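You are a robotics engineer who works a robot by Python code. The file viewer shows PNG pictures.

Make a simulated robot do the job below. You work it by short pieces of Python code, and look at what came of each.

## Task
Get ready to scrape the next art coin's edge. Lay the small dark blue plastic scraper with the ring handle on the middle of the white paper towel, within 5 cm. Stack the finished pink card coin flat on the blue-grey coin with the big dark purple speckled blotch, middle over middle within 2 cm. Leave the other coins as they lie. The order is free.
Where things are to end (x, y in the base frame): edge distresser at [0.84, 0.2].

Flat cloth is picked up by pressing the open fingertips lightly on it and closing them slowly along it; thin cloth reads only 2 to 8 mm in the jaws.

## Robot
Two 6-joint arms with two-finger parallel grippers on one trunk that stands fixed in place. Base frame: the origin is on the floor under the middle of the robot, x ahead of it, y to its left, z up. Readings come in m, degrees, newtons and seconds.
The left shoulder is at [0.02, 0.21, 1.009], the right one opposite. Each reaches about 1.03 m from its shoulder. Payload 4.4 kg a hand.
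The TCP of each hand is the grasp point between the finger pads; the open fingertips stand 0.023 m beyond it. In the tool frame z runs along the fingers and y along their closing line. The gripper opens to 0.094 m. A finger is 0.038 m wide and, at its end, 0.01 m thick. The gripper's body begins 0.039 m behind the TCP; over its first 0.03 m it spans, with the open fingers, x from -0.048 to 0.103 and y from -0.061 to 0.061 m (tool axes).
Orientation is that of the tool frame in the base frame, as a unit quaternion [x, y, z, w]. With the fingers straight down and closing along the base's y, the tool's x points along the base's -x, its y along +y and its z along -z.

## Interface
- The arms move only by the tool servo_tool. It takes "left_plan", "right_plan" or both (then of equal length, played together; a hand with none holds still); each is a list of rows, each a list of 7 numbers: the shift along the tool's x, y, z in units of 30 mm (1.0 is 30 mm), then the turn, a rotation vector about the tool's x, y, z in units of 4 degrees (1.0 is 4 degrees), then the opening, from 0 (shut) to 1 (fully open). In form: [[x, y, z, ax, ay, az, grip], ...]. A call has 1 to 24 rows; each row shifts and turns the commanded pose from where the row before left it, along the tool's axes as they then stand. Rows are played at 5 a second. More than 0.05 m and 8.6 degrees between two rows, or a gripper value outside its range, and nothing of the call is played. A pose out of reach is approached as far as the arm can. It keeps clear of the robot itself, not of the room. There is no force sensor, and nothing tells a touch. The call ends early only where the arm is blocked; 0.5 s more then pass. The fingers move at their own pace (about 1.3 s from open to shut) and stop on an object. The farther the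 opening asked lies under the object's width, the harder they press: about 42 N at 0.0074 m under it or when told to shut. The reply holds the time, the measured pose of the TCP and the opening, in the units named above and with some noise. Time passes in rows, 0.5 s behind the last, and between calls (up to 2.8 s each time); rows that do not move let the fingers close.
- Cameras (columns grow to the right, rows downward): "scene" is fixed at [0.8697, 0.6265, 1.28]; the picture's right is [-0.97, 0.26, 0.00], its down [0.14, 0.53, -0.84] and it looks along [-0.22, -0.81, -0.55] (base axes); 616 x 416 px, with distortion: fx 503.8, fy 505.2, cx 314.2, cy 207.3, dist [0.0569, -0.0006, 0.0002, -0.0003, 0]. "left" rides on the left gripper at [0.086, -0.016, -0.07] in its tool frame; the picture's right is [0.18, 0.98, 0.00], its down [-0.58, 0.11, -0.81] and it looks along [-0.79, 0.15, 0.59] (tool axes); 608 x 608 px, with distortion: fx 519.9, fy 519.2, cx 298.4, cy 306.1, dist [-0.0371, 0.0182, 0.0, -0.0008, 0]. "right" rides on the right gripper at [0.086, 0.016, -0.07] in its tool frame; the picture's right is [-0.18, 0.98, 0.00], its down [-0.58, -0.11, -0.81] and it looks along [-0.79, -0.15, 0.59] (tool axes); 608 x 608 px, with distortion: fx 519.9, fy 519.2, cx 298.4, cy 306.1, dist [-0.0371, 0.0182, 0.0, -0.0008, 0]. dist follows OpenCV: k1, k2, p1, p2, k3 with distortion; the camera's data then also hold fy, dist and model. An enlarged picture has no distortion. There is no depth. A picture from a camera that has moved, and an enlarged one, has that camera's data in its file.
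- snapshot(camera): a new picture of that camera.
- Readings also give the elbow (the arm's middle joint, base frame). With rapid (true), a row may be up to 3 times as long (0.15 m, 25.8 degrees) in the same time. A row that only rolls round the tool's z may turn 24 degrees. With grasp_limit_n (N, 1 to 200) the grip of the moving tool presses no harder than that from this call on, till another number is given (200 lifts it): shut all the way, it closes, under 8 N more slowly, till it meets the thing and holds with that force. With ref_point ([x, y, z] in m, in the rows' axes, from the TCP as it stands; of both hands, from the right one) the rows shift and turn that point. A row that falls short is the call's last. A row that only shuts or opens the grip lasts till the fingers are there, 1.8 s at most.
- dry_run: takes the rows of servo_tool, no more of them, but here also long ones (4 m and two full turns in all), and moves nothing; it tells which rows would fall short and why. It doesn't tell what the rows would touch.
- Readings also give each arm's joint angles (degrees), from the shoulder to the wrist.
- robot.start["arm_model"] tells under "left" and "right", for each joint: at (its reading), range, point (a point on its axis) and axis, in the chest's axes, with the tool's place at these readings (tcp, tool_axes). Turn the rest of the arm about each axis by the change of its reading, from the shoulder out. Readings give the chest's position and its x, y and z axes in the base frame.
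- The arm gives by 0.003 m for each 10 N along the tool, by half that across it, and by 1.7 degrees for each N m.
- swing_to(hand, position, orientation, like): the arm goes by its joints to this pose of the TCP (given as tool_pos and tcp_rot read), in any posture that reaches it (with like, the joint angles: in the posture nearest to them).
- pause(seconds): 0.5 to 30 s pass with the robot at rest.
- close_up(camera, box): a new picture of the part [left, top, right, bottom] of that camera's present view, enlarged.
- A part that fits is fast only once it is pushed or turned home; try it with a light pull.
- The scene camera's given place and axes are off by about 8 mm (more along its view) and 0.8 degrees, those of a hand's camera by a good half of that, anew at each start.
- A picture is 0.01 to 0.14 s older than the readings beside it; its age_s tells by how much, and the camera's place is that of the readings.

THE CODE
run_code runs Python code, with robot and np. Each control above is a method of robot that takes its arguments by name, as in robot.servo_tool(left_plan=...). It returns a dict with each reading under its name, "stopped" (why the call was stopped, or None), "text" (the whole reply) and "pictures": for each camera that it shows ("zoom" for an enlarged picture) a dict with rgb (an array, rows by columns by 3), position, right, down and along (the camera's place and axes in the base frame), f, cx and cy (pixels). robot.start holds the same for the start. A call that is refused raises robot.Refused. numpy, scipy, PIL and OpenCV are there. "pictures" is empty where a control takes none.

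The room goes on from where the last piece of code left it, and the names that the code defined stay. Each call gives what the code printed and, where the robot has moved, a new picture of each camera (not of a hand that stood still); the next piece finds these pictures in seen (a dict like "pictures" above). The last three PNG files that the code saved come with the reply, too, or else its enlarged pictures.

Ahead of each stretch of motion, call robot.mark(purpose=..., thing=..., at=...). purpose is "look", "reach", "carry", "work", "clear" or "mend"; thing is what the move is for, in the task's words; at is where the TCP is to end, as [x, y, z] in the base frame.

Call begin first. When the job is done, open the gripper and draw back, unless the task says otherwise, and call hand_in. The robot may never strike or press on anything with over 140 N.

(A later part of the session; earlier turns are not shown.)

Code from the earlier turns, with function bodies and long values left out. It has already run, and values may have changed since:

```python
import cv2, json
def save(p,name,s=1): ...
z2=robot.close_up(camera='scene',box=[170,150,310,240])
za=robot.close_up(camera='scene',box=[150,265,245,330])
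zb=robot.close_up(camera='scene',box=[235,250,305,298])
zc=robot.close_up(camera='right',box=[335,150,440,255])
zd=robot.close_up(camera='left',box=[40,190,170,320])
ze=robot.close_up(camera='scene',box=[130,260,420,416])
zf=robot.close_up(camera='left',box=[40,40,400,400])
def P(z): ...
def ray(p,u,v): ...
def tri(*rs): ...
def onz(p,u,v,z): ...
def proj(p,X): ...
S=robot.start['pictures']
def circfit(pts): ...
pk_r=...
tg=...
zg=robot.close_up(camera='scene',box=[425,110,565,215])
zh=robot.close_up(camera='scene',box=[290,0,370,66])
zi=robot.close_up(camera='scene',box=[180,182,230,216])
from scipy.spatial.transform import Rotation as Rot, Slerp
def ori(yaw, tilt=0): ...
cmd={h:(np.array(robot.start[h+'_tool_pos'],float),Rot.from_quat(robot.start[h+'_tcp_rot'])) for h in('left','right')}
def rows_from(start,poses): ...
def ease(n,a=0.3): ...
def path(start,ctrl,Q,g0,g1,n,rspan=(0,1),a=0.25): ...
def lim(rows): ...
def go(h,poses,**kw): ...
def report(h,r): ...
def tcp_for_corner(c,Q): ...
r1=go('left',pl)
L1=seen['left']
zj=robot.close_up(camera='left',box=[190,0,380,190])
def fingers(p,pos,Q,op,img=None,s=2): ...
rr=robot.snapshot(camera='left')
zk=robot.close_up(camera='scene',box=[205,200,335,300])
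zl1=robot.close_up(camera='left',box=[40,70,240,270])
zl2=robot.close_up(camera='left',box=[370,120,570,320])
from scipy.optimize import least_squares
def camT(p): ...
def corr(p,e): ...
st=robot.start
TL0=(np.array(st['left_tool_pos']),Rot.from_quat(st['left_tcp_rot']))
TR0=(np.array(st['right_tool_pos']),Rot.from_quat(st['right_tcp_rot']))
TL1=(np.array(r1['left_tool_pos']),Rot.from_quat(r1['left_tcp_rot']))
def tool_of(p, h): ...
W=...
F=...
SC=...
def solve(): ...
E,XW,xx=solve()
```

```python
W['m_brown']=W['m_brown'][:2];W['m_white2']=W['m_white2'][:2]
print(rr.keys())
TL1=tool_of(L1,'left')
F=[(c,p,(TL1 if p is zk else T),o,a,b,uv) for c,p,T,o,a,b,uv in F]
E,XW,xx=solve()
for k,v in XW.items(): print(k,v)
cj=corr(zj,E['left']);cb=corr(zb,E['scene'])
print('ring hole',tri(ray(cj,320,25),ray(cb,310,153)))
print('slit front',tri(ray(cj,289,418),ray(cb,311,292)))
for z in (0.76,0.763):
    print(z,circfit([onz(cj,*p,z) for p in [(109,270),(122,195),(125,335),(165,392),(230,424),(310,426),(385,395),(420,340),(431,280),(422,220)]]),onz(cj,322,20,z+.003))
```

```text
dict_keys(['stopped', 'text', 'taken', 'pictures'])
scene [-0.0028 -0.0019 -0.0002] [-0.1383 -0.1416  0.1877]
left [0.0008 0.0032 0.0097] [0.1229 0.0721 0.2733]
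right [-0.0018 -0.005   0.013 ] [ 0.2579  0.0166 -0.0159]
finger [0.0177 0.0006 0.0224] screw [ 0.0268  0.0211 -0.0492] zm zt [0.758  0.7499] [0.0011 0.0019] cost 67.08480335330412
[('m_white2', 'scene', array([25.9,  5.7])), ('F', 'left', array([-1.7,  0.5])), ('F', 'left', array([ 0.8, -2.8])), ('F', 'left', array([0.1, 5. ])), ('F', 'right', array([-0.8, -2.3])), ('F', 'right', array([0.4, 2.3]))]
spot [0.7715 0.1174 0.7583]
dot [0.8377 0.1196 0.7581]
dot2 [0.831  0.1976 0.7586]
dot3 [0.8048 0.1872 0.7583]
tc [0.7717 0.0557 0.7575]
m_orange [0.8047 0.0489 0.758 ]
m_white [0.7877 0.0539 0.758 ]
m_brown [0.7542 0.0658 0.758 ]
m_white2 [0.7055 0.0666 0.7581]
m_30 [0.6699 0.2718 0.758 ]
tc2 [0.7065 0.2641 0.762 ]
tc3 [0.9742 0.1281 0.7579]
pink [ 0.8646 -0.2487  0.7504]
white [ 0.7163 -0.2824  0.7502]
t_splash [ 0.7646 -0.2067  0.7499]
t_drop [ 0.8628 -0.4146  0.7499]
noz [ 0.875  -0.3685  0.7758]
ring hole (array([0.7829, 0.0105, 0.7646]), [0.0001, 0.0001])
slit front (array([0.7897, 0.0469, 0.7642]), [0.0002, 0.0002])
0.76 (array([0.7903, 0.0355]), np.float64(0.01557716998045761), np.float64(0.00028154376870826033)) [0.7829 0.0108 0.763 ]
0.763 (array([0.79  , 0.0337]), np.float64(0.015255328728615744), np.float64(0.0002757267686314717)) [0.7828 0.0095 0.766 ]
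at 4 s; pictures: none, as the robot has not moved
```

```python
del W['m_white2'];E,XW,xx=solve()
gL=np.array([0.7878,0.0268,0.7822])
robot.mark(purpose='reach',thing='dark blue plastic scraper',at=gL.tolist())
pl=path(cmd['left'],[[0.7878,0.0268,0.815],gL],ori(74),0.6,0.56,5,a=0.4)
pl+= [(gL,ori(74),0.56),(gL,ori(74),0.0)]
r2=go('left',pl,grasp_limit_n=12)
```

```text
scene [-0.0032 -0.0015 -0.0008] [-0.1166 -0.1239  0.1515]
left [0.0007 0.0033 0.0092] [0.1242 0.1111 0.3311]
right [-0.0017 -0.0049  0.0126] [ 0.2461 -0.0112 -0.0225]
finger [0.0178 0.0008 0.0224] screw [ 0.0267  0.0212 -0.0494] zm zt [0.7572 0.7497] [0.0011 0.0019] cost 10.646710815708209
[('F', 'left', array([-1.7,  0.4])), ('F', 'left', array([ 0.9, -2.8])), ('F', 'left', array([-0.1,  4.9])), ('F', 'right', array([-0.8, -2.4])), ('F', 'right', array([0.5, 2.3]))]
t 6.8 stop None pos [0.7893 0.0266 0.781 ] err [ 0.0015 -0.0002 -0.0012] rot err [-0.14  0.18  0.15] open 0.0298 [-16.1, 74.5, 0.0, 57.4, -23.0, 56.3, 104.6]
at 7 s; pictures: scene, left
```

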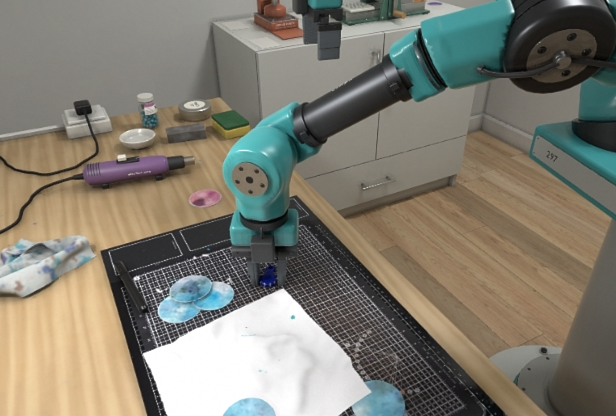

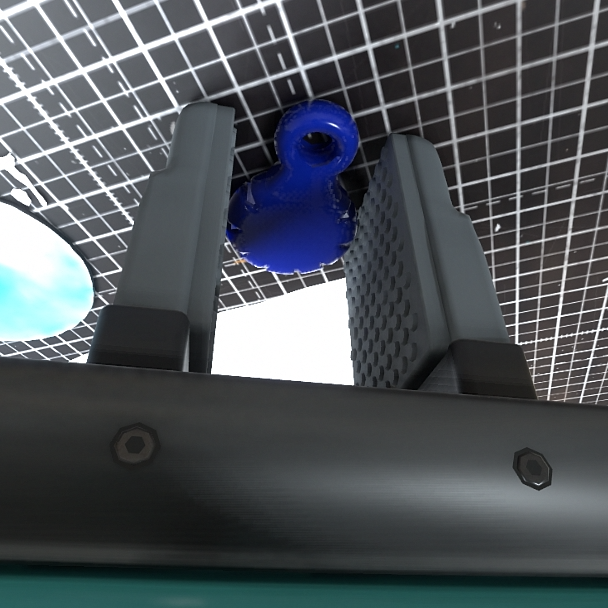

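```python
L2=seen['left']
zm2=robot.close_up(camera='left',box=[200,80,400,280]);zm3=robot.close_up(camera='left',box=[400,100,600,300])
pL=np.array([0.839,0.197,0.7836])
robot.mark(purpose='carry',thing='dark blue plastic scraper',at=pL.tolist())
pl=path(cmd['left'],[gL+[0,0,0.075],pL+[0,0,0.075],pL],ori(74),0,0,13,a=0.4)
print(lim(rows_from(cmd['left'],pl)));print(np.array([p[0] for p in pl]))
r3=go('left',pl)
```

```text
(np.float64(0.0298), np.float64(0.0))
[[0.7878 0.0268 0.7831]
 [0.7879 0.0273 0.789 ]
 [0.7892 0.0315 0.8023]
 [0.7934 0.0455 0.8192]
 [0.8007 0.0696 0.8321]
 [0.8091 0.0975 0.8383]
 [0.8176 0.126  0.8386]
 [0.8261 0.154  0.8329]
 [0.8334 0.1782 0.8203]
 [0.8376 0.1924 0.8036]
 [0.8389 0.1965 0.7903]
 [0.839  0.197  0.7845]
 [0.839  0.197  0.7836]]
t 9.7 stop None pos [0.8396 0.1963 0.7828] err [ 0.0006 -0.0007 -0.0008] rot err [-0.05  0.25  0.31] open 0.0298 [-4.3, 75.6, 0.0, 44.6, -22.3, 63.5, 89.2]
at 10 s; pictures: scene, left, 030_zoom.png, 031_zoom.png
```

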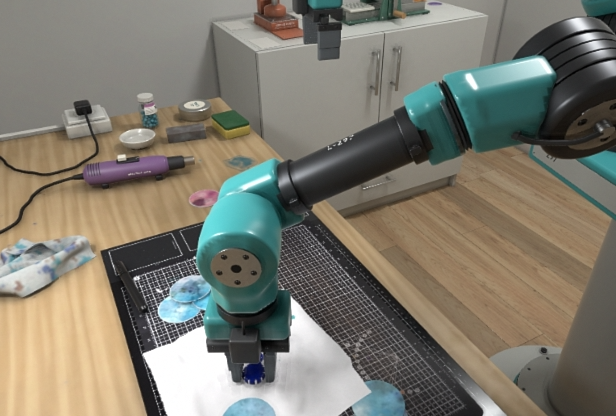

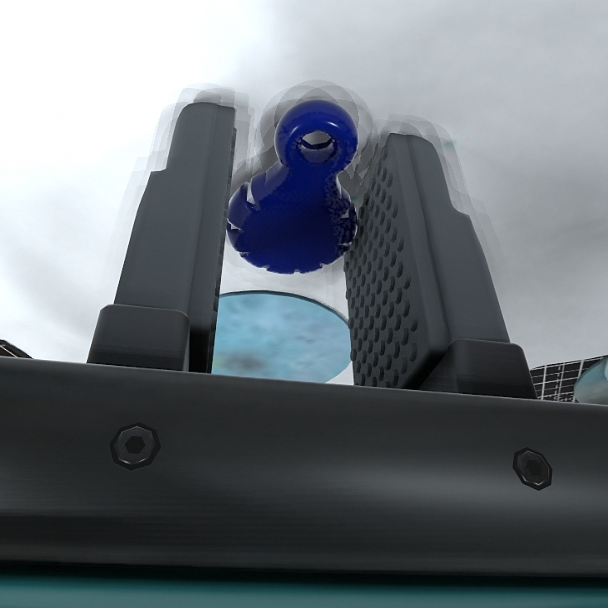

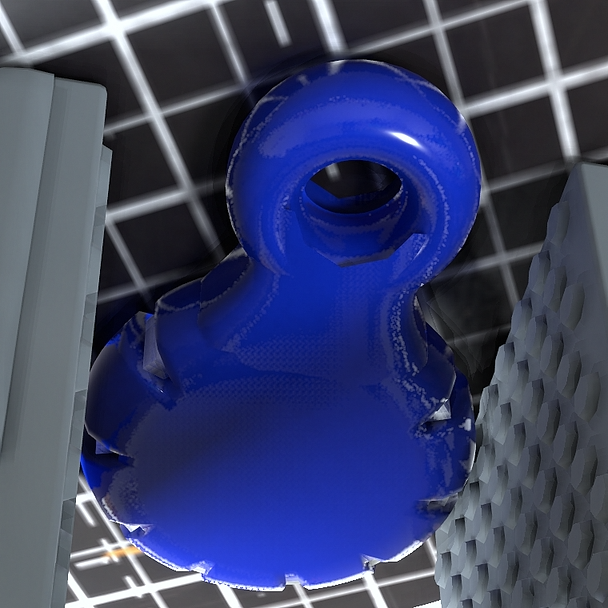

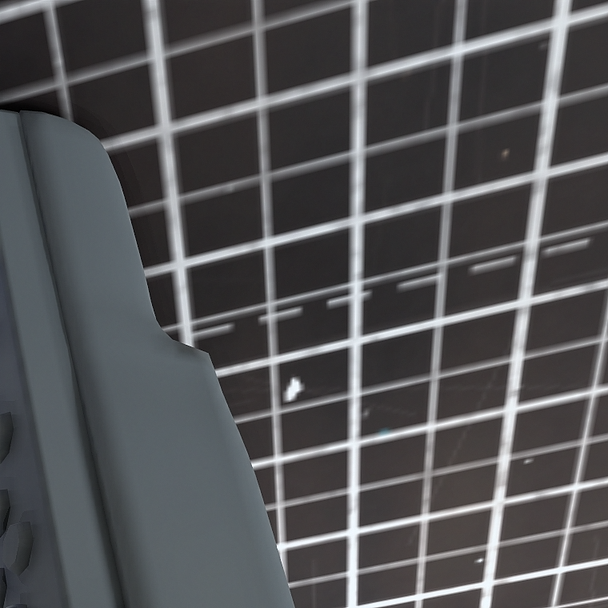

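```python
L3=seen['left']
cL=np.array([0.70,0.235,0.93])
robot.mark(purpose='clear',thing='dark blue plastic scraper',at=cL.tolist())
pl=[(pL,ori(74),0.52)]
pl+=path(cmd['left'],[pL+[0,0,0.11],[0.80,0.21,0.92],cL],ori(74),0.52,0.52,10,a=0.35)
print(lim(rows_from(cmd['left'],pl)))
r4=go('left',pl)
```

```text
(np.float64(0.0363), np.float64(0.0))
t 12.7 stop None pos [0.6996 0.2327 0.9299] err [-0.0004 -0.0023 -0.0001] rot err [-0.07  0.09  0.15] open 0.049 [-6.3, 44.9, 0.0, 88.4, -25.5, 51.9, 97.3]
at 13 s; pictures: scene, left
```

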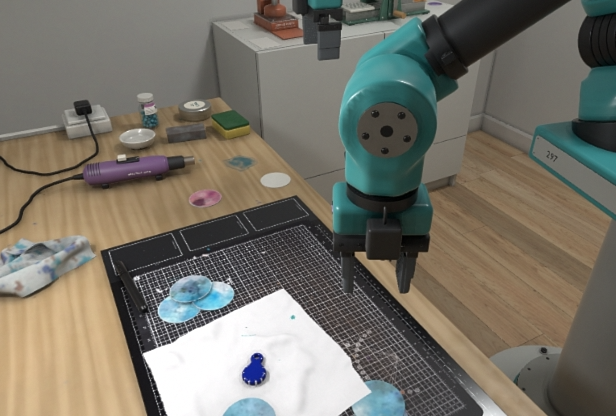

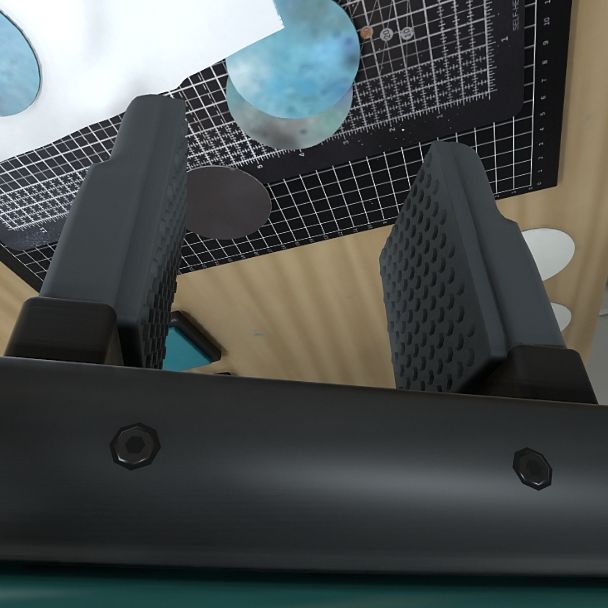

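```python
L4=seen['left']
print('scraper',onz(corr(seen['scene'],E['scene']),255,369,0.766))
print('target',[circfit([onz(corr(za,E['scene']),*p,z) for p in tg]) for z in (0.761,0.763)])
print('pink',circfit([onz(corr(zc,E['right']),*p,0.7515) for p in pk_r]))
TH=27;YW=15
QR=ori(YW,TH);fw=np.array([np.cos(np.radians(YW)),np.sin(np.radians(YW)),0]);lf=np.array([-fw[1],fw[0],0])
def tcp_c(c,Q=None): return np.array(c)-(Q or QR).apply([0.019,0,0.023])
pk=np.array([0.8645,-0.2487,0.750])
hovR=tcp_c(pk-0.03*fw+[0,0,0.032])
pr=path(cmd['right'],[[0.74,-0.275,0.96],hovR-0.035*fw+[0,0,0.06],hovR],QR,1.0,0.9,13,rspan=(0,0.9),a=0.3)
rows=rows_from(cmd['right'],pr);print(hovR,lim(rows))
tgt=np.array([0.907,0.024,0.763])
print(robot.dry_run(right_plan=rows_from(cmd['right'],pr+[(tcp_c(pk),QR,.9),(tcp_c(tgt+[0,0,.04]),QR,.9),(tcp_c(tgt),QR,.9)]))['text'])
for c in (pk,tgt):
    w=tcp_c(c)-QR.apply([0,0,0.177]);print(np.linalg.norm(w-[0.0192,-0.2093,1.0085]))
```

```text
scraper [0.8377 0.1995 0.766 ]
target [(array([0.9072, 0.0221]), np.float64(0.03017608430333514), np.float64(0.001015287647845239)), (array([0.907 , 0.0244]), np.float64(0.030060165959530878), np.float64(0.0010113875241106757))]
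pink (array([ 0.8654, -0.2491]), np.float64(0.031165120935814396), np.float64(0.0003035579642008224))
[ 0.8418 -0.2548  0.8111] (np.float64(0.0349), np.float64(3.78))
every row is in reach
0.7794594412910777
0.846110839171336
at 13 s; pictures: scene
```

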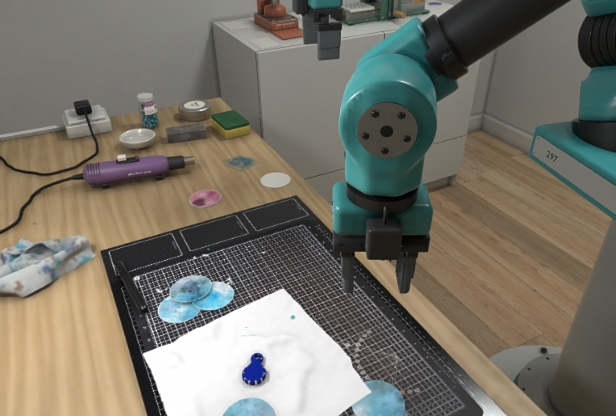

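```python
TH=28.5;QR=ori(YW,TH)
hovR=tcp_c(pk-0.03*fw+[0,0,0.032])
pr=path(cmd['right'],[[0.74,-0.275,0.96],hovR-0.035*fw+[0,0,0.06],hovR],QR,1.0,0.9,13,rspan=(0,0.9),a=0.3)
robot.mark(purpose='reach',thing='pink card coin',at=tcp_c(pk).round(4).tolist())
r5=go('right',pr)
```

```text
t 15.6 stop None pos [ 0.8418 -0.2546  0.8112] err [ 0.0007  0.0004 -0.0001] rot err [-0.29 -0.14 -0.26] open 0.0848 [1.4, 60.4, 0.0, 75.7, -34.4, 18.6, 9.3]
at 16 s; pictures: scene, right
```

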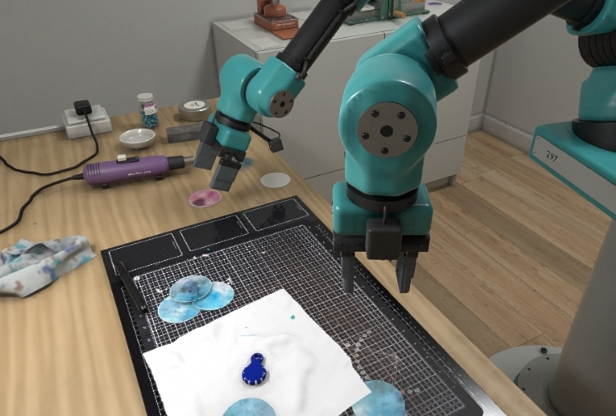

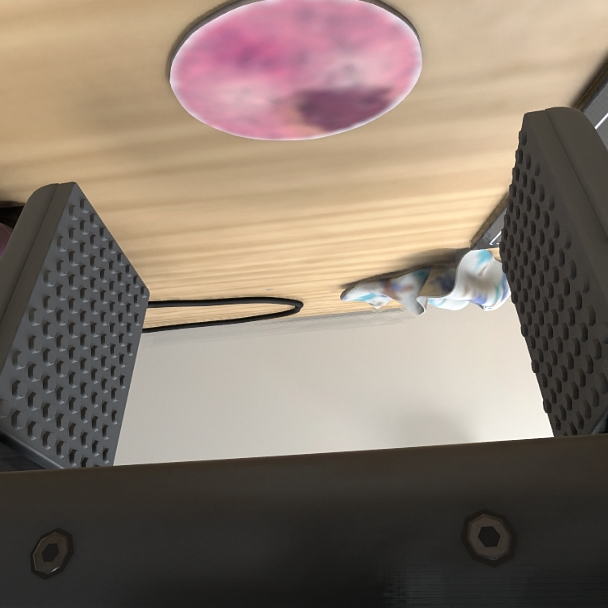

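```python
R1=seen['right'];S5=seen['scene']
print(tool_of(R1,'right')[0],r5['right_tool_pos'])
zn=robot.close_up(camera='right',box=[150,0,440,200])
zo=robot.close_up(camera='scene',box=[180,140,290,214])
zp=robot.close_up(camera='right',box=[0,100,608,420])
```

```text
[ 0.8428 -0.2556  0.8091] [0.8418, -0.2546, 0.8112]
at 16 s; pictures: 040_zoom.png, 041_zoom.png, 042_zoom.png
```

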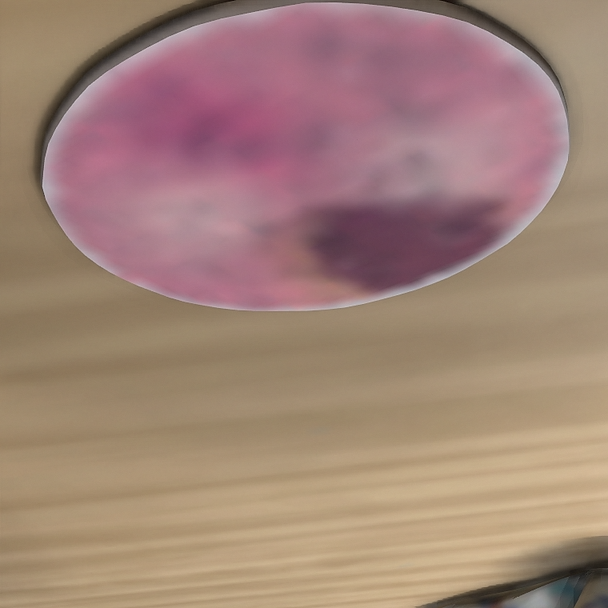

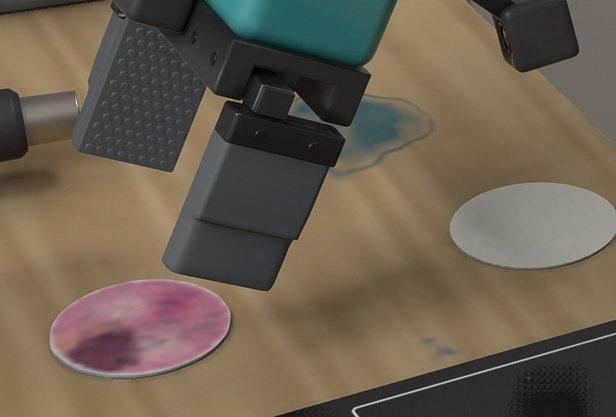

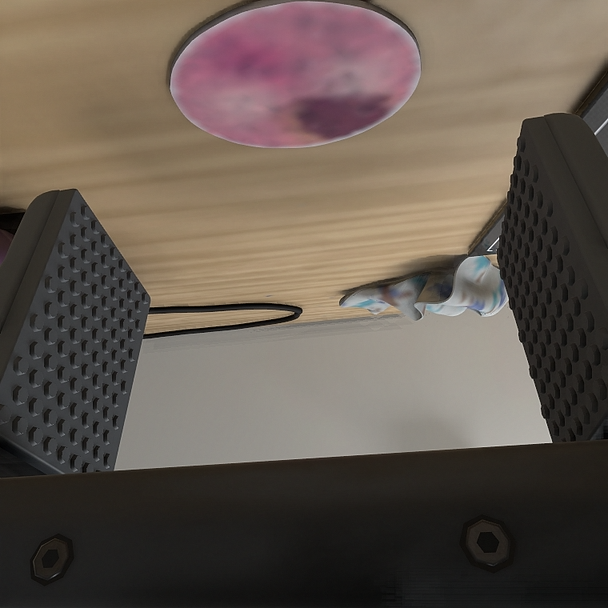

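```python
def off(p,r,h):
    Q=Rot.from_quat(r[h+'_tcp_rot']);o,M=camT(p)
    return Q.inv().apply(o-np.array(r[h+'_tool_pos'])),np.degrees(Rot.from_matrix(Q.as_matrix().T@M).as_rotvec())
for p,r in((S['left'],st),(L1,r1),(L2,r2),(L3,r3),(L4,r4)): print('L',off(p,r,'left'),r['right_tool_pos'],r['right_tcp_rot'],r['chest position'])
for p,r in((S['right'],st),(R1,r5)): print('R',off(p,r,'right'))
for i in range(4):
    q=robot.snapshot(camera='right')['pictures']['right'];print(q['position'],q['along'],q['right'])
print(R1['position'],R1['along'],P(zn)['position'])
print(r5['text'])
```

```text
L (array([ 0.0864, -0.017 , -0.0714]), array([-44.5587, -36.9976,  73.1225])) [0.6208, -0.2811, 1.0333] [0.0, 1.0, 0.0, -0.001] [-0.0008, 0.0003, 1.0085]
L (array([ 0.0859, -0.0147, -0.0707]), array([-44.649 , -37.022 ,  73.1469])) [0.6208, -0.2811, 1.0333] [0.0, 1.0, 0.0, -0.001] [-0.0008, 0.0003, 1.0085]
L (array([ 0.0862, -0.0167, -0.0693]), array([-44.5879, -36.7632,  73.0429])) [0.6208, -0.2811, 1.0333] [0.0, 1.0, 0.0, -0.001] [-0.0008, 0.0003, 1.0085]
L (array([ 0.0866, -0.0155, -0.0707]), array([-44.5411, -36.9744,  73.1992])) [0.6209, -0.2811, 1.0332] [0.0, 1.0, 0.0, -0.001] [-0.0008, 0.0003, 1.0085]
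L (array([ 0.085 , -0.0153, -0.0712]), array([-44.6652, -36.9833,  73.008 ])) [0.6207, -0.2811, 1.0333] [0.0, 1.0, 0.0, -0.001] [-0.0009, 0.0003, 1.0085]
R (array([ 0.0845,  0.0166, -0.0714]), array([-38.8671, -46.913 ,  92.1788]))
R (array([ 0.0847,  0.0153, -0.0695]), array([-38.8627, -46.7605,  92.3641]))
[ 0.7338 -0.2671  0.8316] [ 0.9847  0.1049 -0.1396] [-0.0938  0.992   0.0836]
[ 0.7338 -0.2671  0.8316] [ 0.9847  0.1049 -0.1396] [-0.0938  0.992   0.0836]
[ 0.7338 -0.2671  0.8316] [ 0.9847  0.1049 -0.1396] [-0.0938  0.992   0.0836]
[ 0.7338 -0.2671  0.8316] [ 0.9847  0.1049 -0.1396] [-0.0938  0.992   0.0836]
[ 0.7338 -0.2671  0.8316] [ 0.9847  0.1049 -0.1396] [ 0.7338 -0.2671  0.8316]
time_s: 15.6
left_tool_pos: [0.6997, 0.2326, 0.9299]
left_tcp_rot: [-0.603, 0.798, 0.0, -0.002]
left_opening: 0.049
left_joint angles: [-6.3, 44.9, 0.0, 88.4, -25.4, 52.0, 97.3]
left_elbow: [0.3778, 0.2742, 1.3062]
right_tool_pos: [0.8418, -0.2546, 0.8112]
right_tcp_rot: [-0.125, 0.961, 0.029, 0.245]
right_opening: 0.0848
right_joint angles: [1.4, 60.4, 0.0, 75.7, -34.4, 18.6, 9.3]
right_elbow: [0.4498, -0.2837, 1.1894]
right joints allow a turn about the tool's z of: [160.0, -180.0]
chest position: [-0.0008, 0.0003, 1.0085]
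chest axes: [[1.0, 0.0, 0.0], [0.0, 1.0, 0.0], [0.0, 0.0, 1.0]]
at 16 s; pictures: none, as the robot has not moved
```

```python
def contour(p,seed_rgb_test,minarea=500):
    im=P(p)['rgb'].astype(float);m=seed_rgb_test(im).astype(np.uint8)
    m=cv2.morphologyEx(m,cv2.MORPH_OPEN,np.ones((3,3)));m=cv2.morphologyEx(m,cv2.MORPH_CLOSE,np.ones((7,7)))
    cs,_=cv2.findContours(m,cv2.RETR_EXTERNAL,cv2.CHAIN_APPROX_NONE);c=max(cs,key=cv2.contourArea)
    return cv2.convexHull(c)[:,0,:].astype(float)
pinkt=lambda im:(im[...,2]>0.93*im[...,1])&(im[...,0]>95)
c_zn=contour(zn,pinkt);c_zc=contour(zc,pinkt)
for p,c,n in((zn,c_zn,'a.png'),(zc,c_zc,'b.png')):
    im=P(p)['rgb'].copy()
    for u,v in c: cv2.circle(im,(int(u),int(v)),1,(0,255,0),-1)
    save(im,n)
pk_zi=[(112,222),(125,180),(170,140),(240,109),(320,94),(400,98),(460,116),(497,145),(507,180),(485,220),(420,265),(340,291),(260,301),(190,293),(140,268)]
for z in (0.749,0.750,0.751,0.752,0.753,0.754):
    print(z,*[ (lambda a:(a[0],round(a[1],4),round(a[2],4)))(circfit([onz(corr(p,E[c]),*uv,z) for uv in pts])) for p,c,pts in((zn,'right',c_zn),(zc,'right',c_zc),(zi,'scene',pk_zi))])
TR1=(np.array(r5['right_tool_pos']),Rot.from_quat(r5['right_tcp_rot']))
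save(fingers(corr(zo,E['scene']),*TR1,0.0848),'c.png')
```

```text
0.749 (array([ 0.8679, -0.2495]), np.float64(0.0319), np.float64(0.0002)) (array([ 0.8676, -0.2489]), np.float64(0.0318), np.float64(0.0002)) (array([ 0.865 , -0.2525]), np.float64(0.0314), np.float64(0.0005))
0.75 (array([ 0.8663, -0.2497]), np.float64(0.0315), np.float64(0.0002)) (array([ 0.8667, -0.2489]), np.float64(0.0317), np.float64(0.0002)) (array([ 0.8651, -0.2508]), np.float64(0.0313), np.float64(0.0005))
0.751 (array([ 0.8647, -0.2499]), np.float64(0.0311), np.float64(0.0002)) (array([ 0.8657, -0.249 ]), np.float64(0.0316), np.float64(0.0002)) (array([ 0.8651, -0.2492]), np.float64(0.0312), np.float64(0.0005))
0.752 (array([ 0.8631, -0.2502]), np.float64(0.0307), np.float64(0.0002)) (array([ 0.8648, -0.249 ]), np.float64(0.0315), np.float64(0.0002)) (array([ 0.8651, -0.2475]), np.float64(0.0312), np.float64(0.0005))
0.753 (array([ 0.8615, -0.2504]), np.float64(0.0302), np.float64(0.0002)) (array([ 0.8639, -0.2491]), np.float64(0.0314), np.float64(0.0002)) (array([ 0.8651, -0.2459]), np.float64(0.0311), np.float64(0.0005))
0.754 (array([ 0.8599, -0.2506]), np.float64(0.0298), np.float64(0.0002)) (array([ 0.8629, -0.2491]), np.float64(0.0313), np.float64(0.0002)) (array([ 0.8651, -0.2442]), np.float64(0.0311), np.float64(0.0005))
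at 16 s; pictures: a.png, b.png, c.png
```

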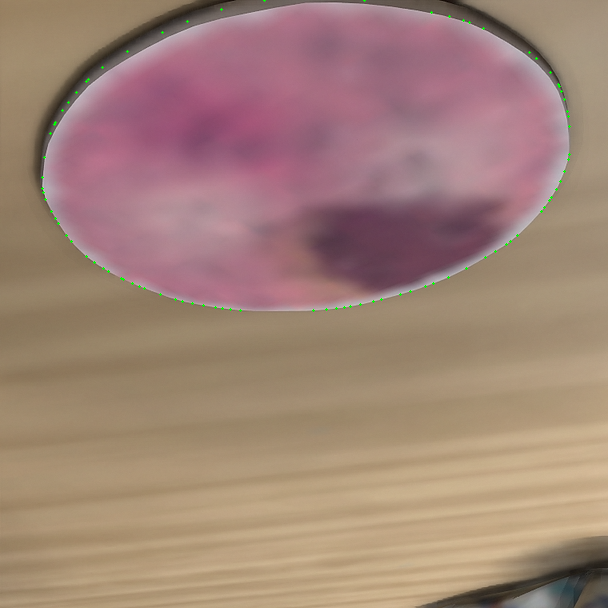

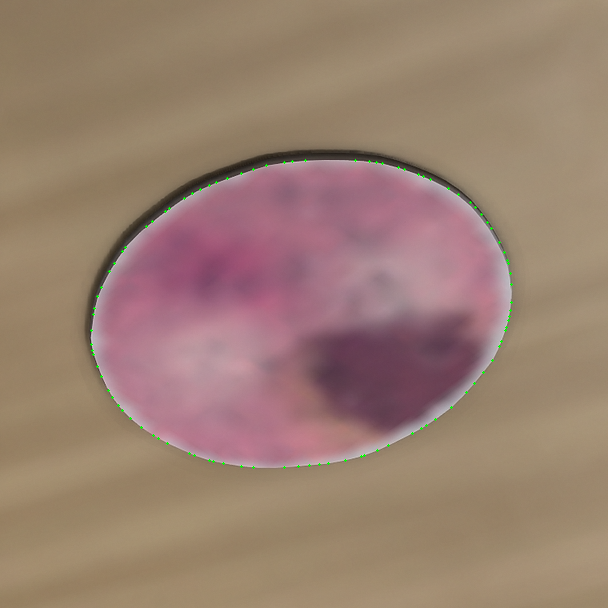

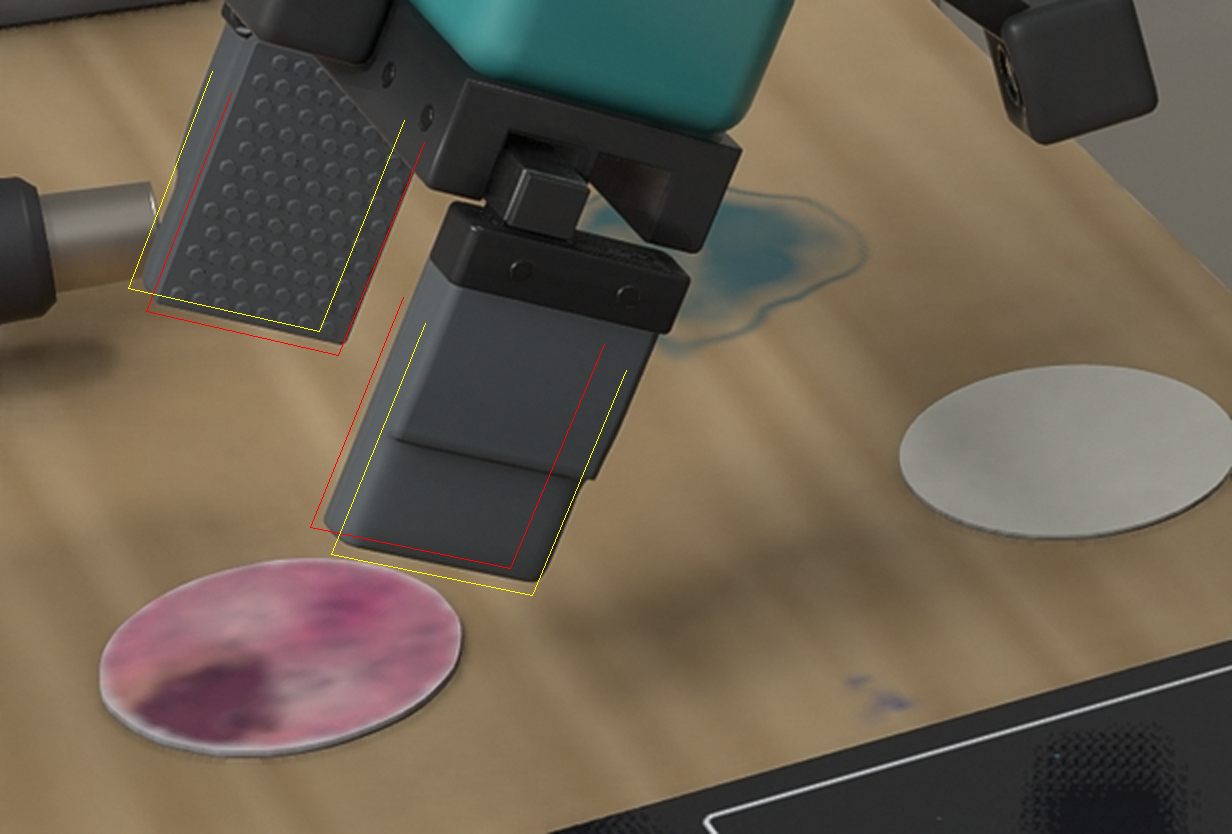

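```python
pc=np.array([0.8655,-0.2495,0.7475])
QG=Rot.from_rotvec(np.radians(0.2)*fw)*QR
gR=tcp_c(pc-0.0012*fw,QG)
robot.mark(purpose='reach',thing='pink card coin',at=gR.round(4).tolist())
pr=path(cmd['right'],[gR+[0,0,0.025],gR+[0,0,0.005]],QG,0.9,0.82,5,a=0.4)
pr+=[(gR+[0,0,0.002],QG,0.82),(gR,QG,0.82)]
r6=go('right',pr)
R2=seen['right'];print(tool_of(R2,'right')[0]-gR)
zq=robot.close_up(camera='scene',box=[170,160,260,220])
```

```text
t 17.3 stop None pos [ 0.871  -0.2484  0.7794] err [0.0011 0.     0.0026] rot err [-0.02 -0.13  0.21] open 0.0774 [1.4, 67.0, 0.0, 65.1, -27.3, 21.9, 1.7]
[-0.0271 -0.0072  0.0324]
at 17 s; pictures: scene, right, 048_zoom.png
```

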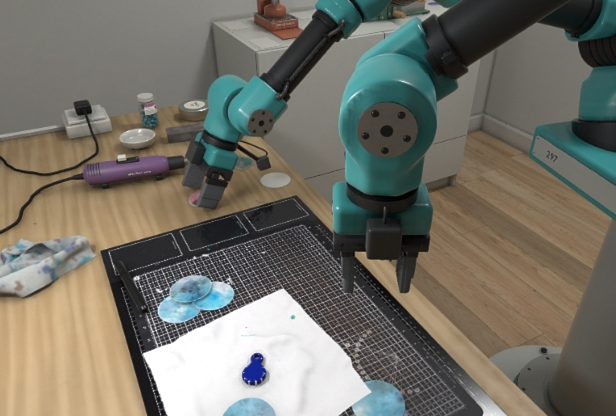

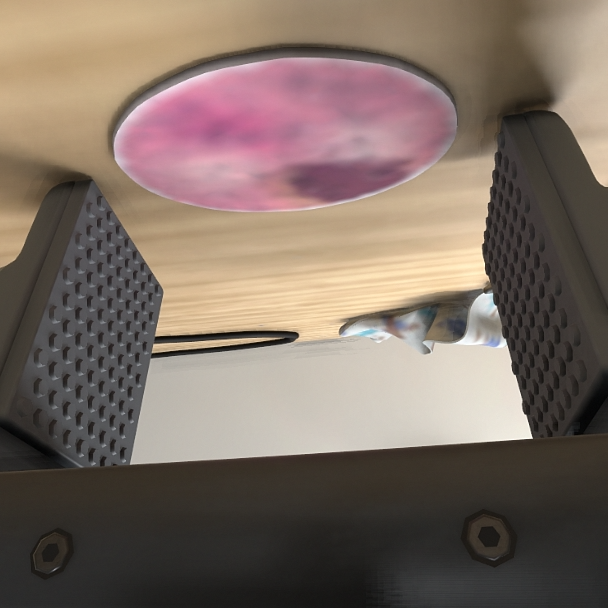

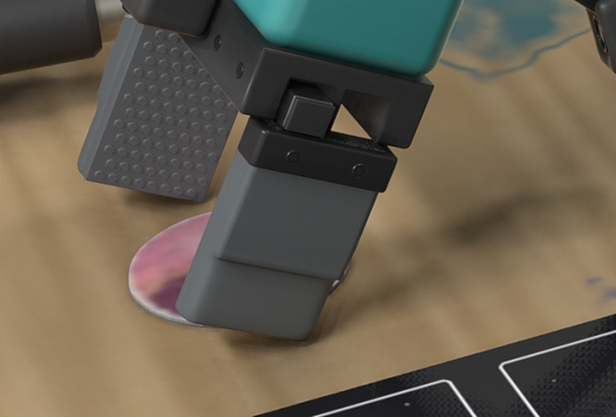

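```python
R2=robot.snapshot(camera='right')['pictures']['right'];print(tool_of(R2,'right')[0]-gR)
zs=robot.close_up(camera='right',box=[60,0,540,300])
cR=corr(R2,E['right'])
rim=[(114,150),(125,120),(160,93),(220,69),(300,57),(370,63),(425,83),(452,107),(456,125),(440,152),(400,181),(340,203),(270,211),(200,206),(150,190),(122,168)]
for z in (0.749,0.750,0.751,0.752):
    c,r,s=circfit([onz(cR,*uv,z) for uv in rim])
    a,b=onz(cR,91,179,z-0.0012),onz(cR,503,118,z-0.0012)
    m=(a+b)/2;print(z,c,round(r,4),round(s,4),'gap',np.linalg.norm(a-b).round(4),'coin minus tips: fw',((c-m[:2])@fw[:2]).round(4),'left',((c-m[:2])@lf[:2]).round(4))
```

```text
[0.0023 0.0006 0.0008]
0.749 [ 0.872  -0.2486] 0.0321 0.0003 gap 0.083 coin minus tips: fw 0.001 left -0.0003
0.75 [ 0.8698 -0.2488] 0.0314 0.0003 gap 0.0812 coin minus tips: fw 0.0009 left -0.0002
0.751 [ 0.8677 -0.2491] 0.0307 0.0003 gap 0.0793 coin minus tips: fw 0.0008 left -0.0002
0.752 [ 0.8655 -0.2493] 0.03 0.0003 gap 0.0775 coin minus tips: fw 0.0007 left -0.0002
at 17 s; pictures: 051_zoom.png
```

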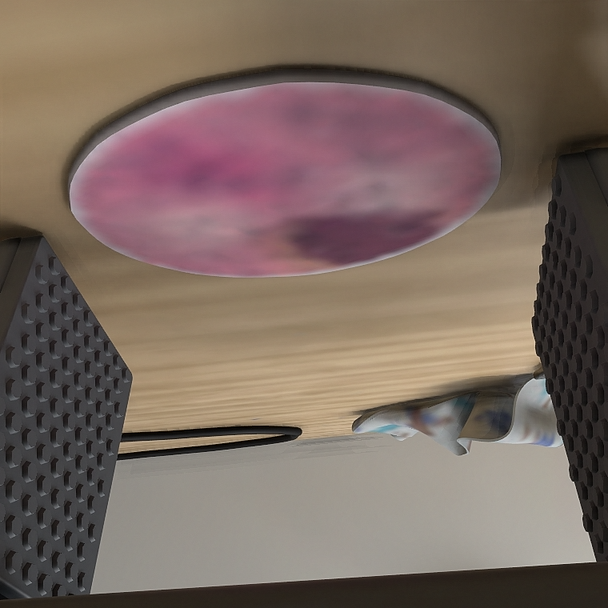

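```python
r7=go('right',[(gR,QG,0.0)],grasp_limit_n=9)
zt=robot.close_up(camera='right',box=[60,0,540,300])
```

```text
t 18.9 stop None pos [ 0.8704 -0.2461  0.7775] err [0.0005 0.0023 0.0007] rot err [-0.11 -0.29  0.19] open 0.0623 [1.4, 66.8, 0.0, 65.7, -28.1, 21.5, 2.5]
at 19 s; pictures: scene, right, 053_zoom.png
```

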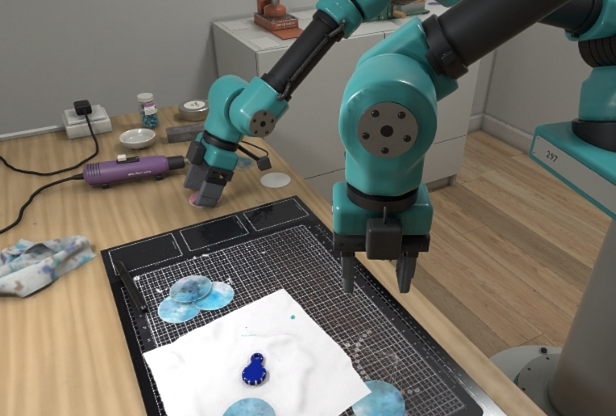

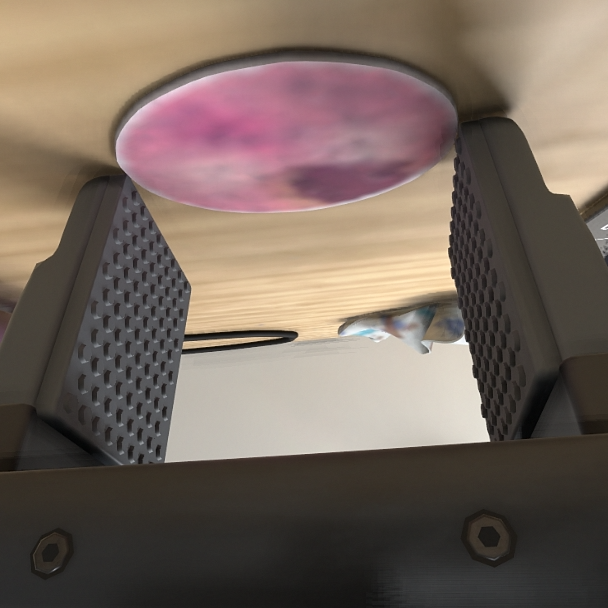

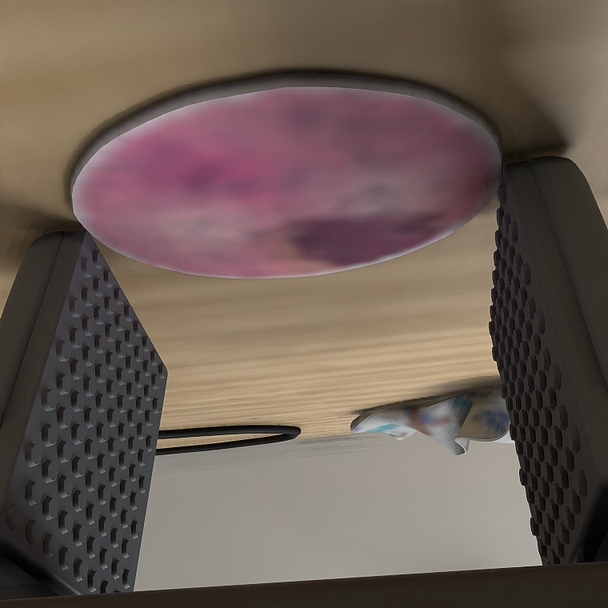

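```python
R3=seen['right']
robot.mark(purpose='carry',thing='pink card coin',at=tcp_c([0.906,0.024,0.763],QG).round(4).tolist())
up=gR+[0.001,0.012,0.032]
pr=path(cmd['right'],[gR+[0,0,0.022],up],QG,0,0,5,a=0.5)
r8=go('right',pr)
```

```text
t 20.3 stop None pos [ 0.8706 -0.2353  0.8084] err [-0.0003  0.0011 -0.0004] rot err [-0.11 -0.29  0.19] open 0.0623 [-0.2, 64.8, 0.0, 66.1, -27.8, 23.4, 3.3]
at 20 s; pictures: scene, right
```

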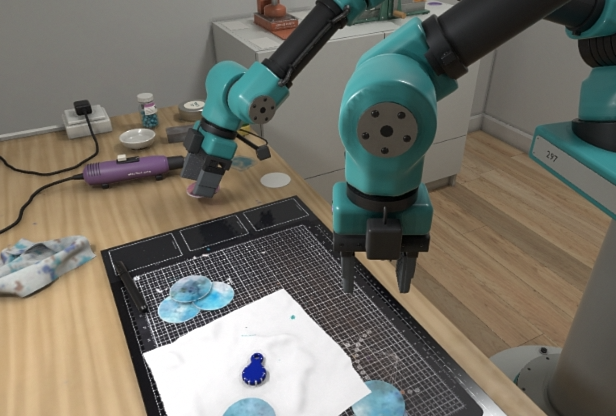

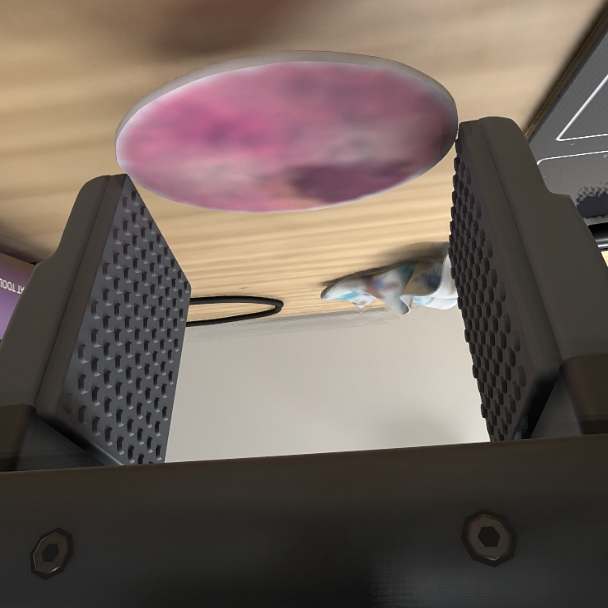

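```python
zu=robot.close_up(camera='scene',box=[160,268,222,310])
save(P(zu),'a.png',2)
```

```text
at 20 s; pictures: a.png
```

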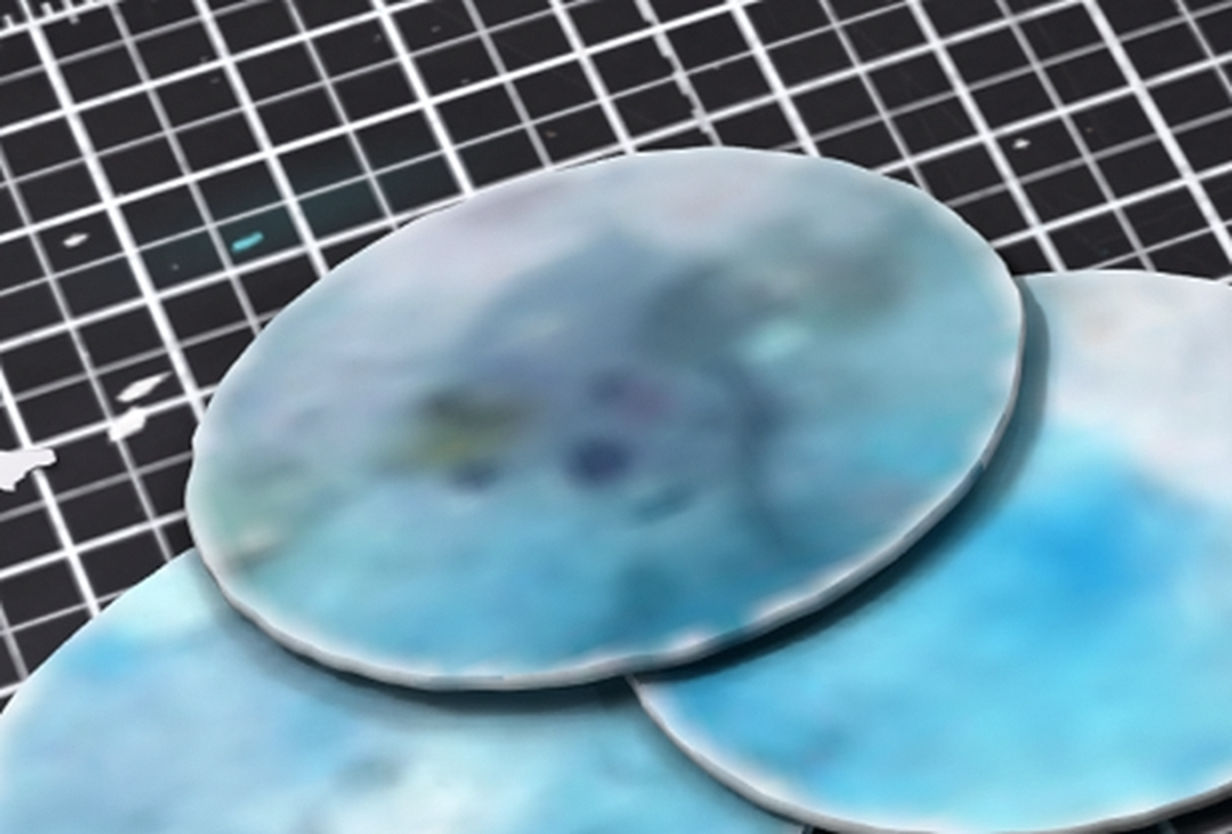

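```python
tg2=np.array([(187,490),(205,410),(265,328),(350,257),(450,203),(560,167),(690,147),(810,155),(915,188),(990,245),(1020,300),(1018,375),(985,448),(920,518),(830,580),(720,635),(610,664),(500,677),(390,666),(290,632),(222,575)])/2-0.25
def tiltfit(p,pts,c0,r=None,z=None):
    def res(x):
        c=x[:3];n=np.array([x[3],x[4],1]);n/=np.linalg.norm(n);out=[]
        for uv in pts:
            o,d=ray(p,*uv);X=o+d*((c-o)@n)/(d@n);out.append(np.linalg.norm(X-c)-x[5])
        if r: out.append((x[5]-r)*10)
        if z: out.append((x[2]-z)*10)
        return out
    s=least_squares(res,np.r_[c0,0,0,0.031],x_scale=[.001,.001,.001,.03,.03,.001]);return s.x,np.std(s.fun)
for z in (0.760,0.762,0.764): print(tiltfit(corr(zu,E['scene']),tg2,[0.907,0.023,z],z=z))
lc=[(55,290),(70,245),(110,215),(325,292),(300,322),(240,355),(170,369),(110,360),(68,330)]
rc=[(272,240),(300,270),(350,288),(420,287),(490,262),(530,220),(540,180),(520,140),(470,113),(410,106)]
print('left low',tiltfit(corr(za,E['scene']),lc,[0.92,0.05,.759],z=0.759))
print('right low',tiltfit(corr(za,E['scene']),rc,[0.87,0.05,.76],z=0.76))
print('pink start',tiltfit(corr(zi,E['scene']),pk_zi,[0.865,-.249,.751],z=0.751))
# junction points seen by both the scene and the left camera
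print(tri(ray(corr(zu,E['scene']),313,338),ray(corr(zd,E['left']),201,351)),tri(ray(corr(za,E['scene']),327,287),ray(corr(zd,E['left']),287,319)))
```

```text
(array([ 0.9073,  0.0207,  0.76  ,  0.0444, -0.0666,  0.0314]), np.float64(0.00014554410405561008))
(array([ 0.9072,  0.023 ,  0.762 ,  0.0444, -0.0666,  0.0312]), np.float64(0.0001449860830451231))
(array([ 0.9071,  0.0254,  0.764 ,  0.0444, -0.0666,  0.0311]), np.float64(0.00014442806203466822))
left low (array([ 0.9248,  0.0575,  0.759 , -0.05  , -0.0371,  0.0307]), np.float64(0.0002892251836470293))
right low (array([ 0.8769,  0.0452,  0.76  , -0.0375, -0.007 ,  0.0315]), np.float64(0.00012808352457732228))
pink start (array([ 0.8651, -0.2492,  0.751 ,  0.0233, -0.0077,  0.0314]), np.float64(0.000259293616680018))
(array([0.9077, 0.0525, 0.7606]), [0.0002, 0.0002]) (array([0.896 , 0.0707, 0.7593]), [0.0004, 0.0004])
at 20 s; pictures: none, as the robot has not moved
```

```python
QP=Rot.from_rotvec(np.radians(3.0)*fw)*QR
tc=np.array([0.9072,0.0218,0.7617])
pR=tcp_c(tc-0.0018*fw,QP)
hv=pR+[0,0,0.012]
pr=path(cmd['right'],[up+[0.003,0.05,0.02],pR+[-0.008,-0.04,0.055],hv],QP,0,0,14,a=0.4)
rows=rows_from(cmd['right'],pr);print(lim(rows))
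d=robot.dry_run(right_plan=rows_from(cmd['right'],pr+[(pR,QP,0)]))['text'];print(d)
assert 'every row' in d
robot.mark(purpose='carry',thing='pink card coin',at=pR.round(4).tolist())
r9=go('right',pr)
zv=robot.close_up(camera='scene',box=[145,245,250,325])
```

```text
(np.float64(0.032), np.float64(0.33))
every row is in reach
t 23.6 stop None pos [0.9126 0.0198 0.8021] err [ 0.0012 -0.0015 -0.0008] rot err [ 0.1  -0.15  0.01] open 0.0367 [-16.3, 85.0, 0.0, 33.6, -24.1, 39.9, 13.0]
at 24 s; pictures: scene, right, 060_zoom.png
```

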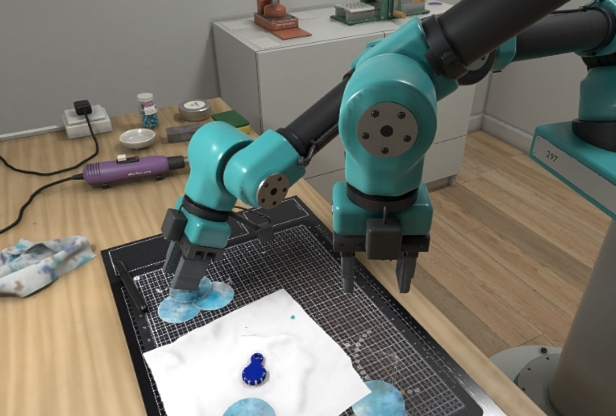

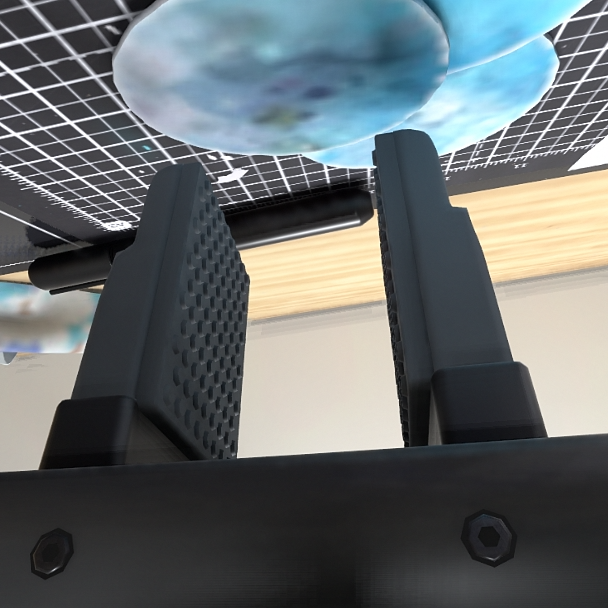

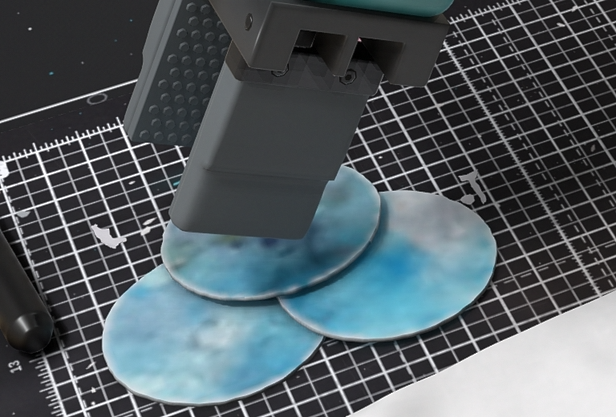

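```python
R4=seen['right']
zw=robot.close_up(camera='scene',box=[100,170,310,320])
zx=robot.close_up(camera='scene',box=[170,225,250,280])
zy=robot.close_up(camera='right',box=[0,0,608,608])
```

```text
at 26 s; pictures: 062_zoom.png, 063_zoom.png, 064_zoom.png
```

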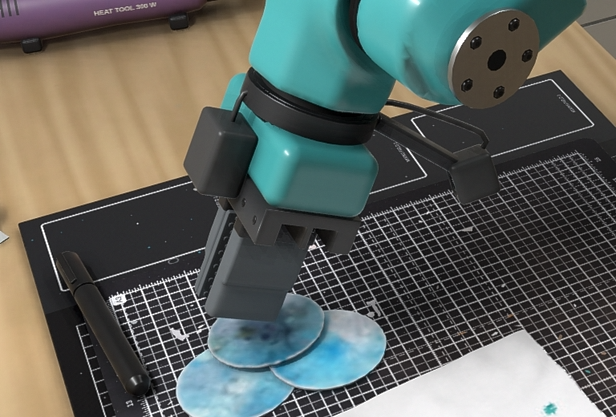

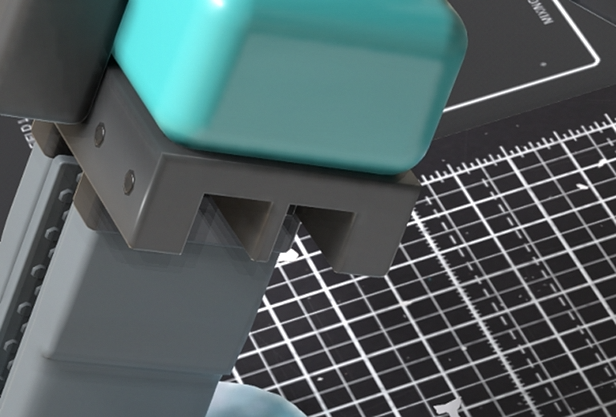

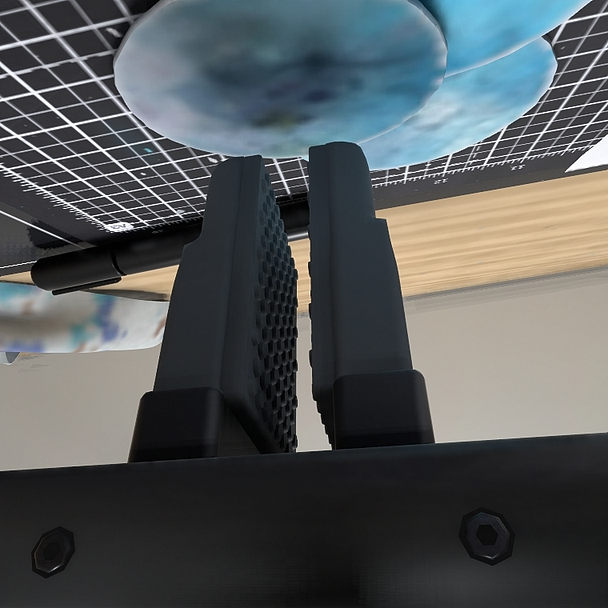

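```python
hov2=tcp_c([0.805,-0.243,0.797],QR)
pr=path(cmd['right'],[hv+[-0.02,-0.02,0.05],hov2+[0.01,0.05,0.04],hov2],QR,0.15,0.9,12,a=0.35)
print(lim(rows_from(cmd['right'],pr)))
robot.mark(purpose='mend',thing='pink card coin',at=hov2.round(4).tolist())
r10=go('right',pr)
za2=robot.close_up(camera='scene',box=[150,165,270,245])
```

```text
(np.float64(0.0382), np.float64(0.38))
t 28.6 stop None pos [ 0.811  -0.2426  0.828 ] err [ 0.0005 -0.0011  0.0017] rot err [ 0.03 -0.21 -0.07] open 0.0869 [1.0, 55.6, 0.0, 86.6, -47.8, 13.9, 23.4]
at 29 s; pictures: scene, right, 066_zoom.png
```

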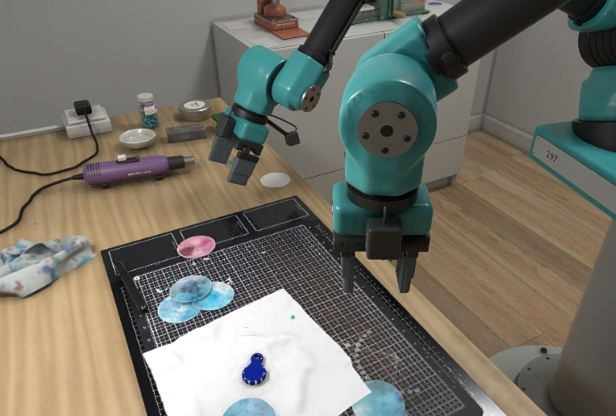

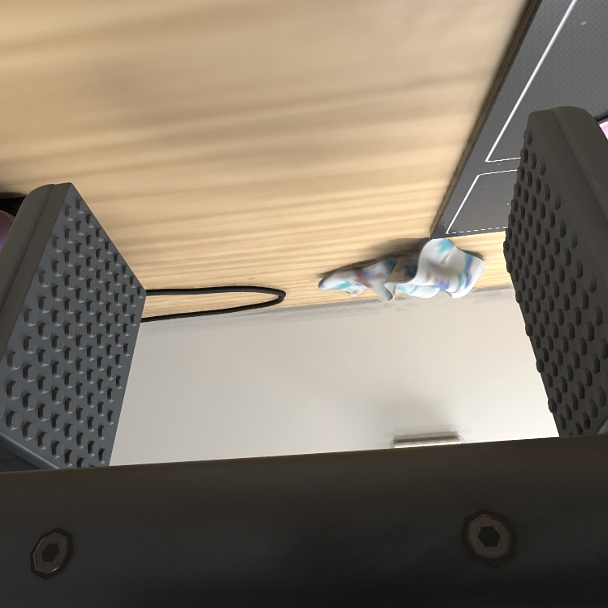

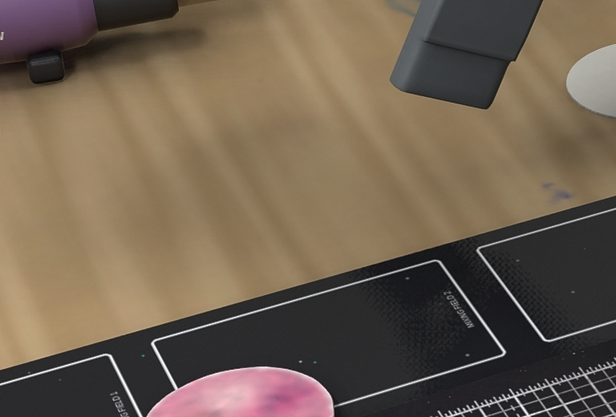

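```python
zb2=robot.close_up(camera='scene',box=[166,226,228,268])
save(P(zb2),'a.png',2)
zb3=robot.close_up(camera='scene',box=[90,190,320,330])
save(P(zb3),'b.png',2)
```

```text
at 29 s; pictures: a.png, b.png
```

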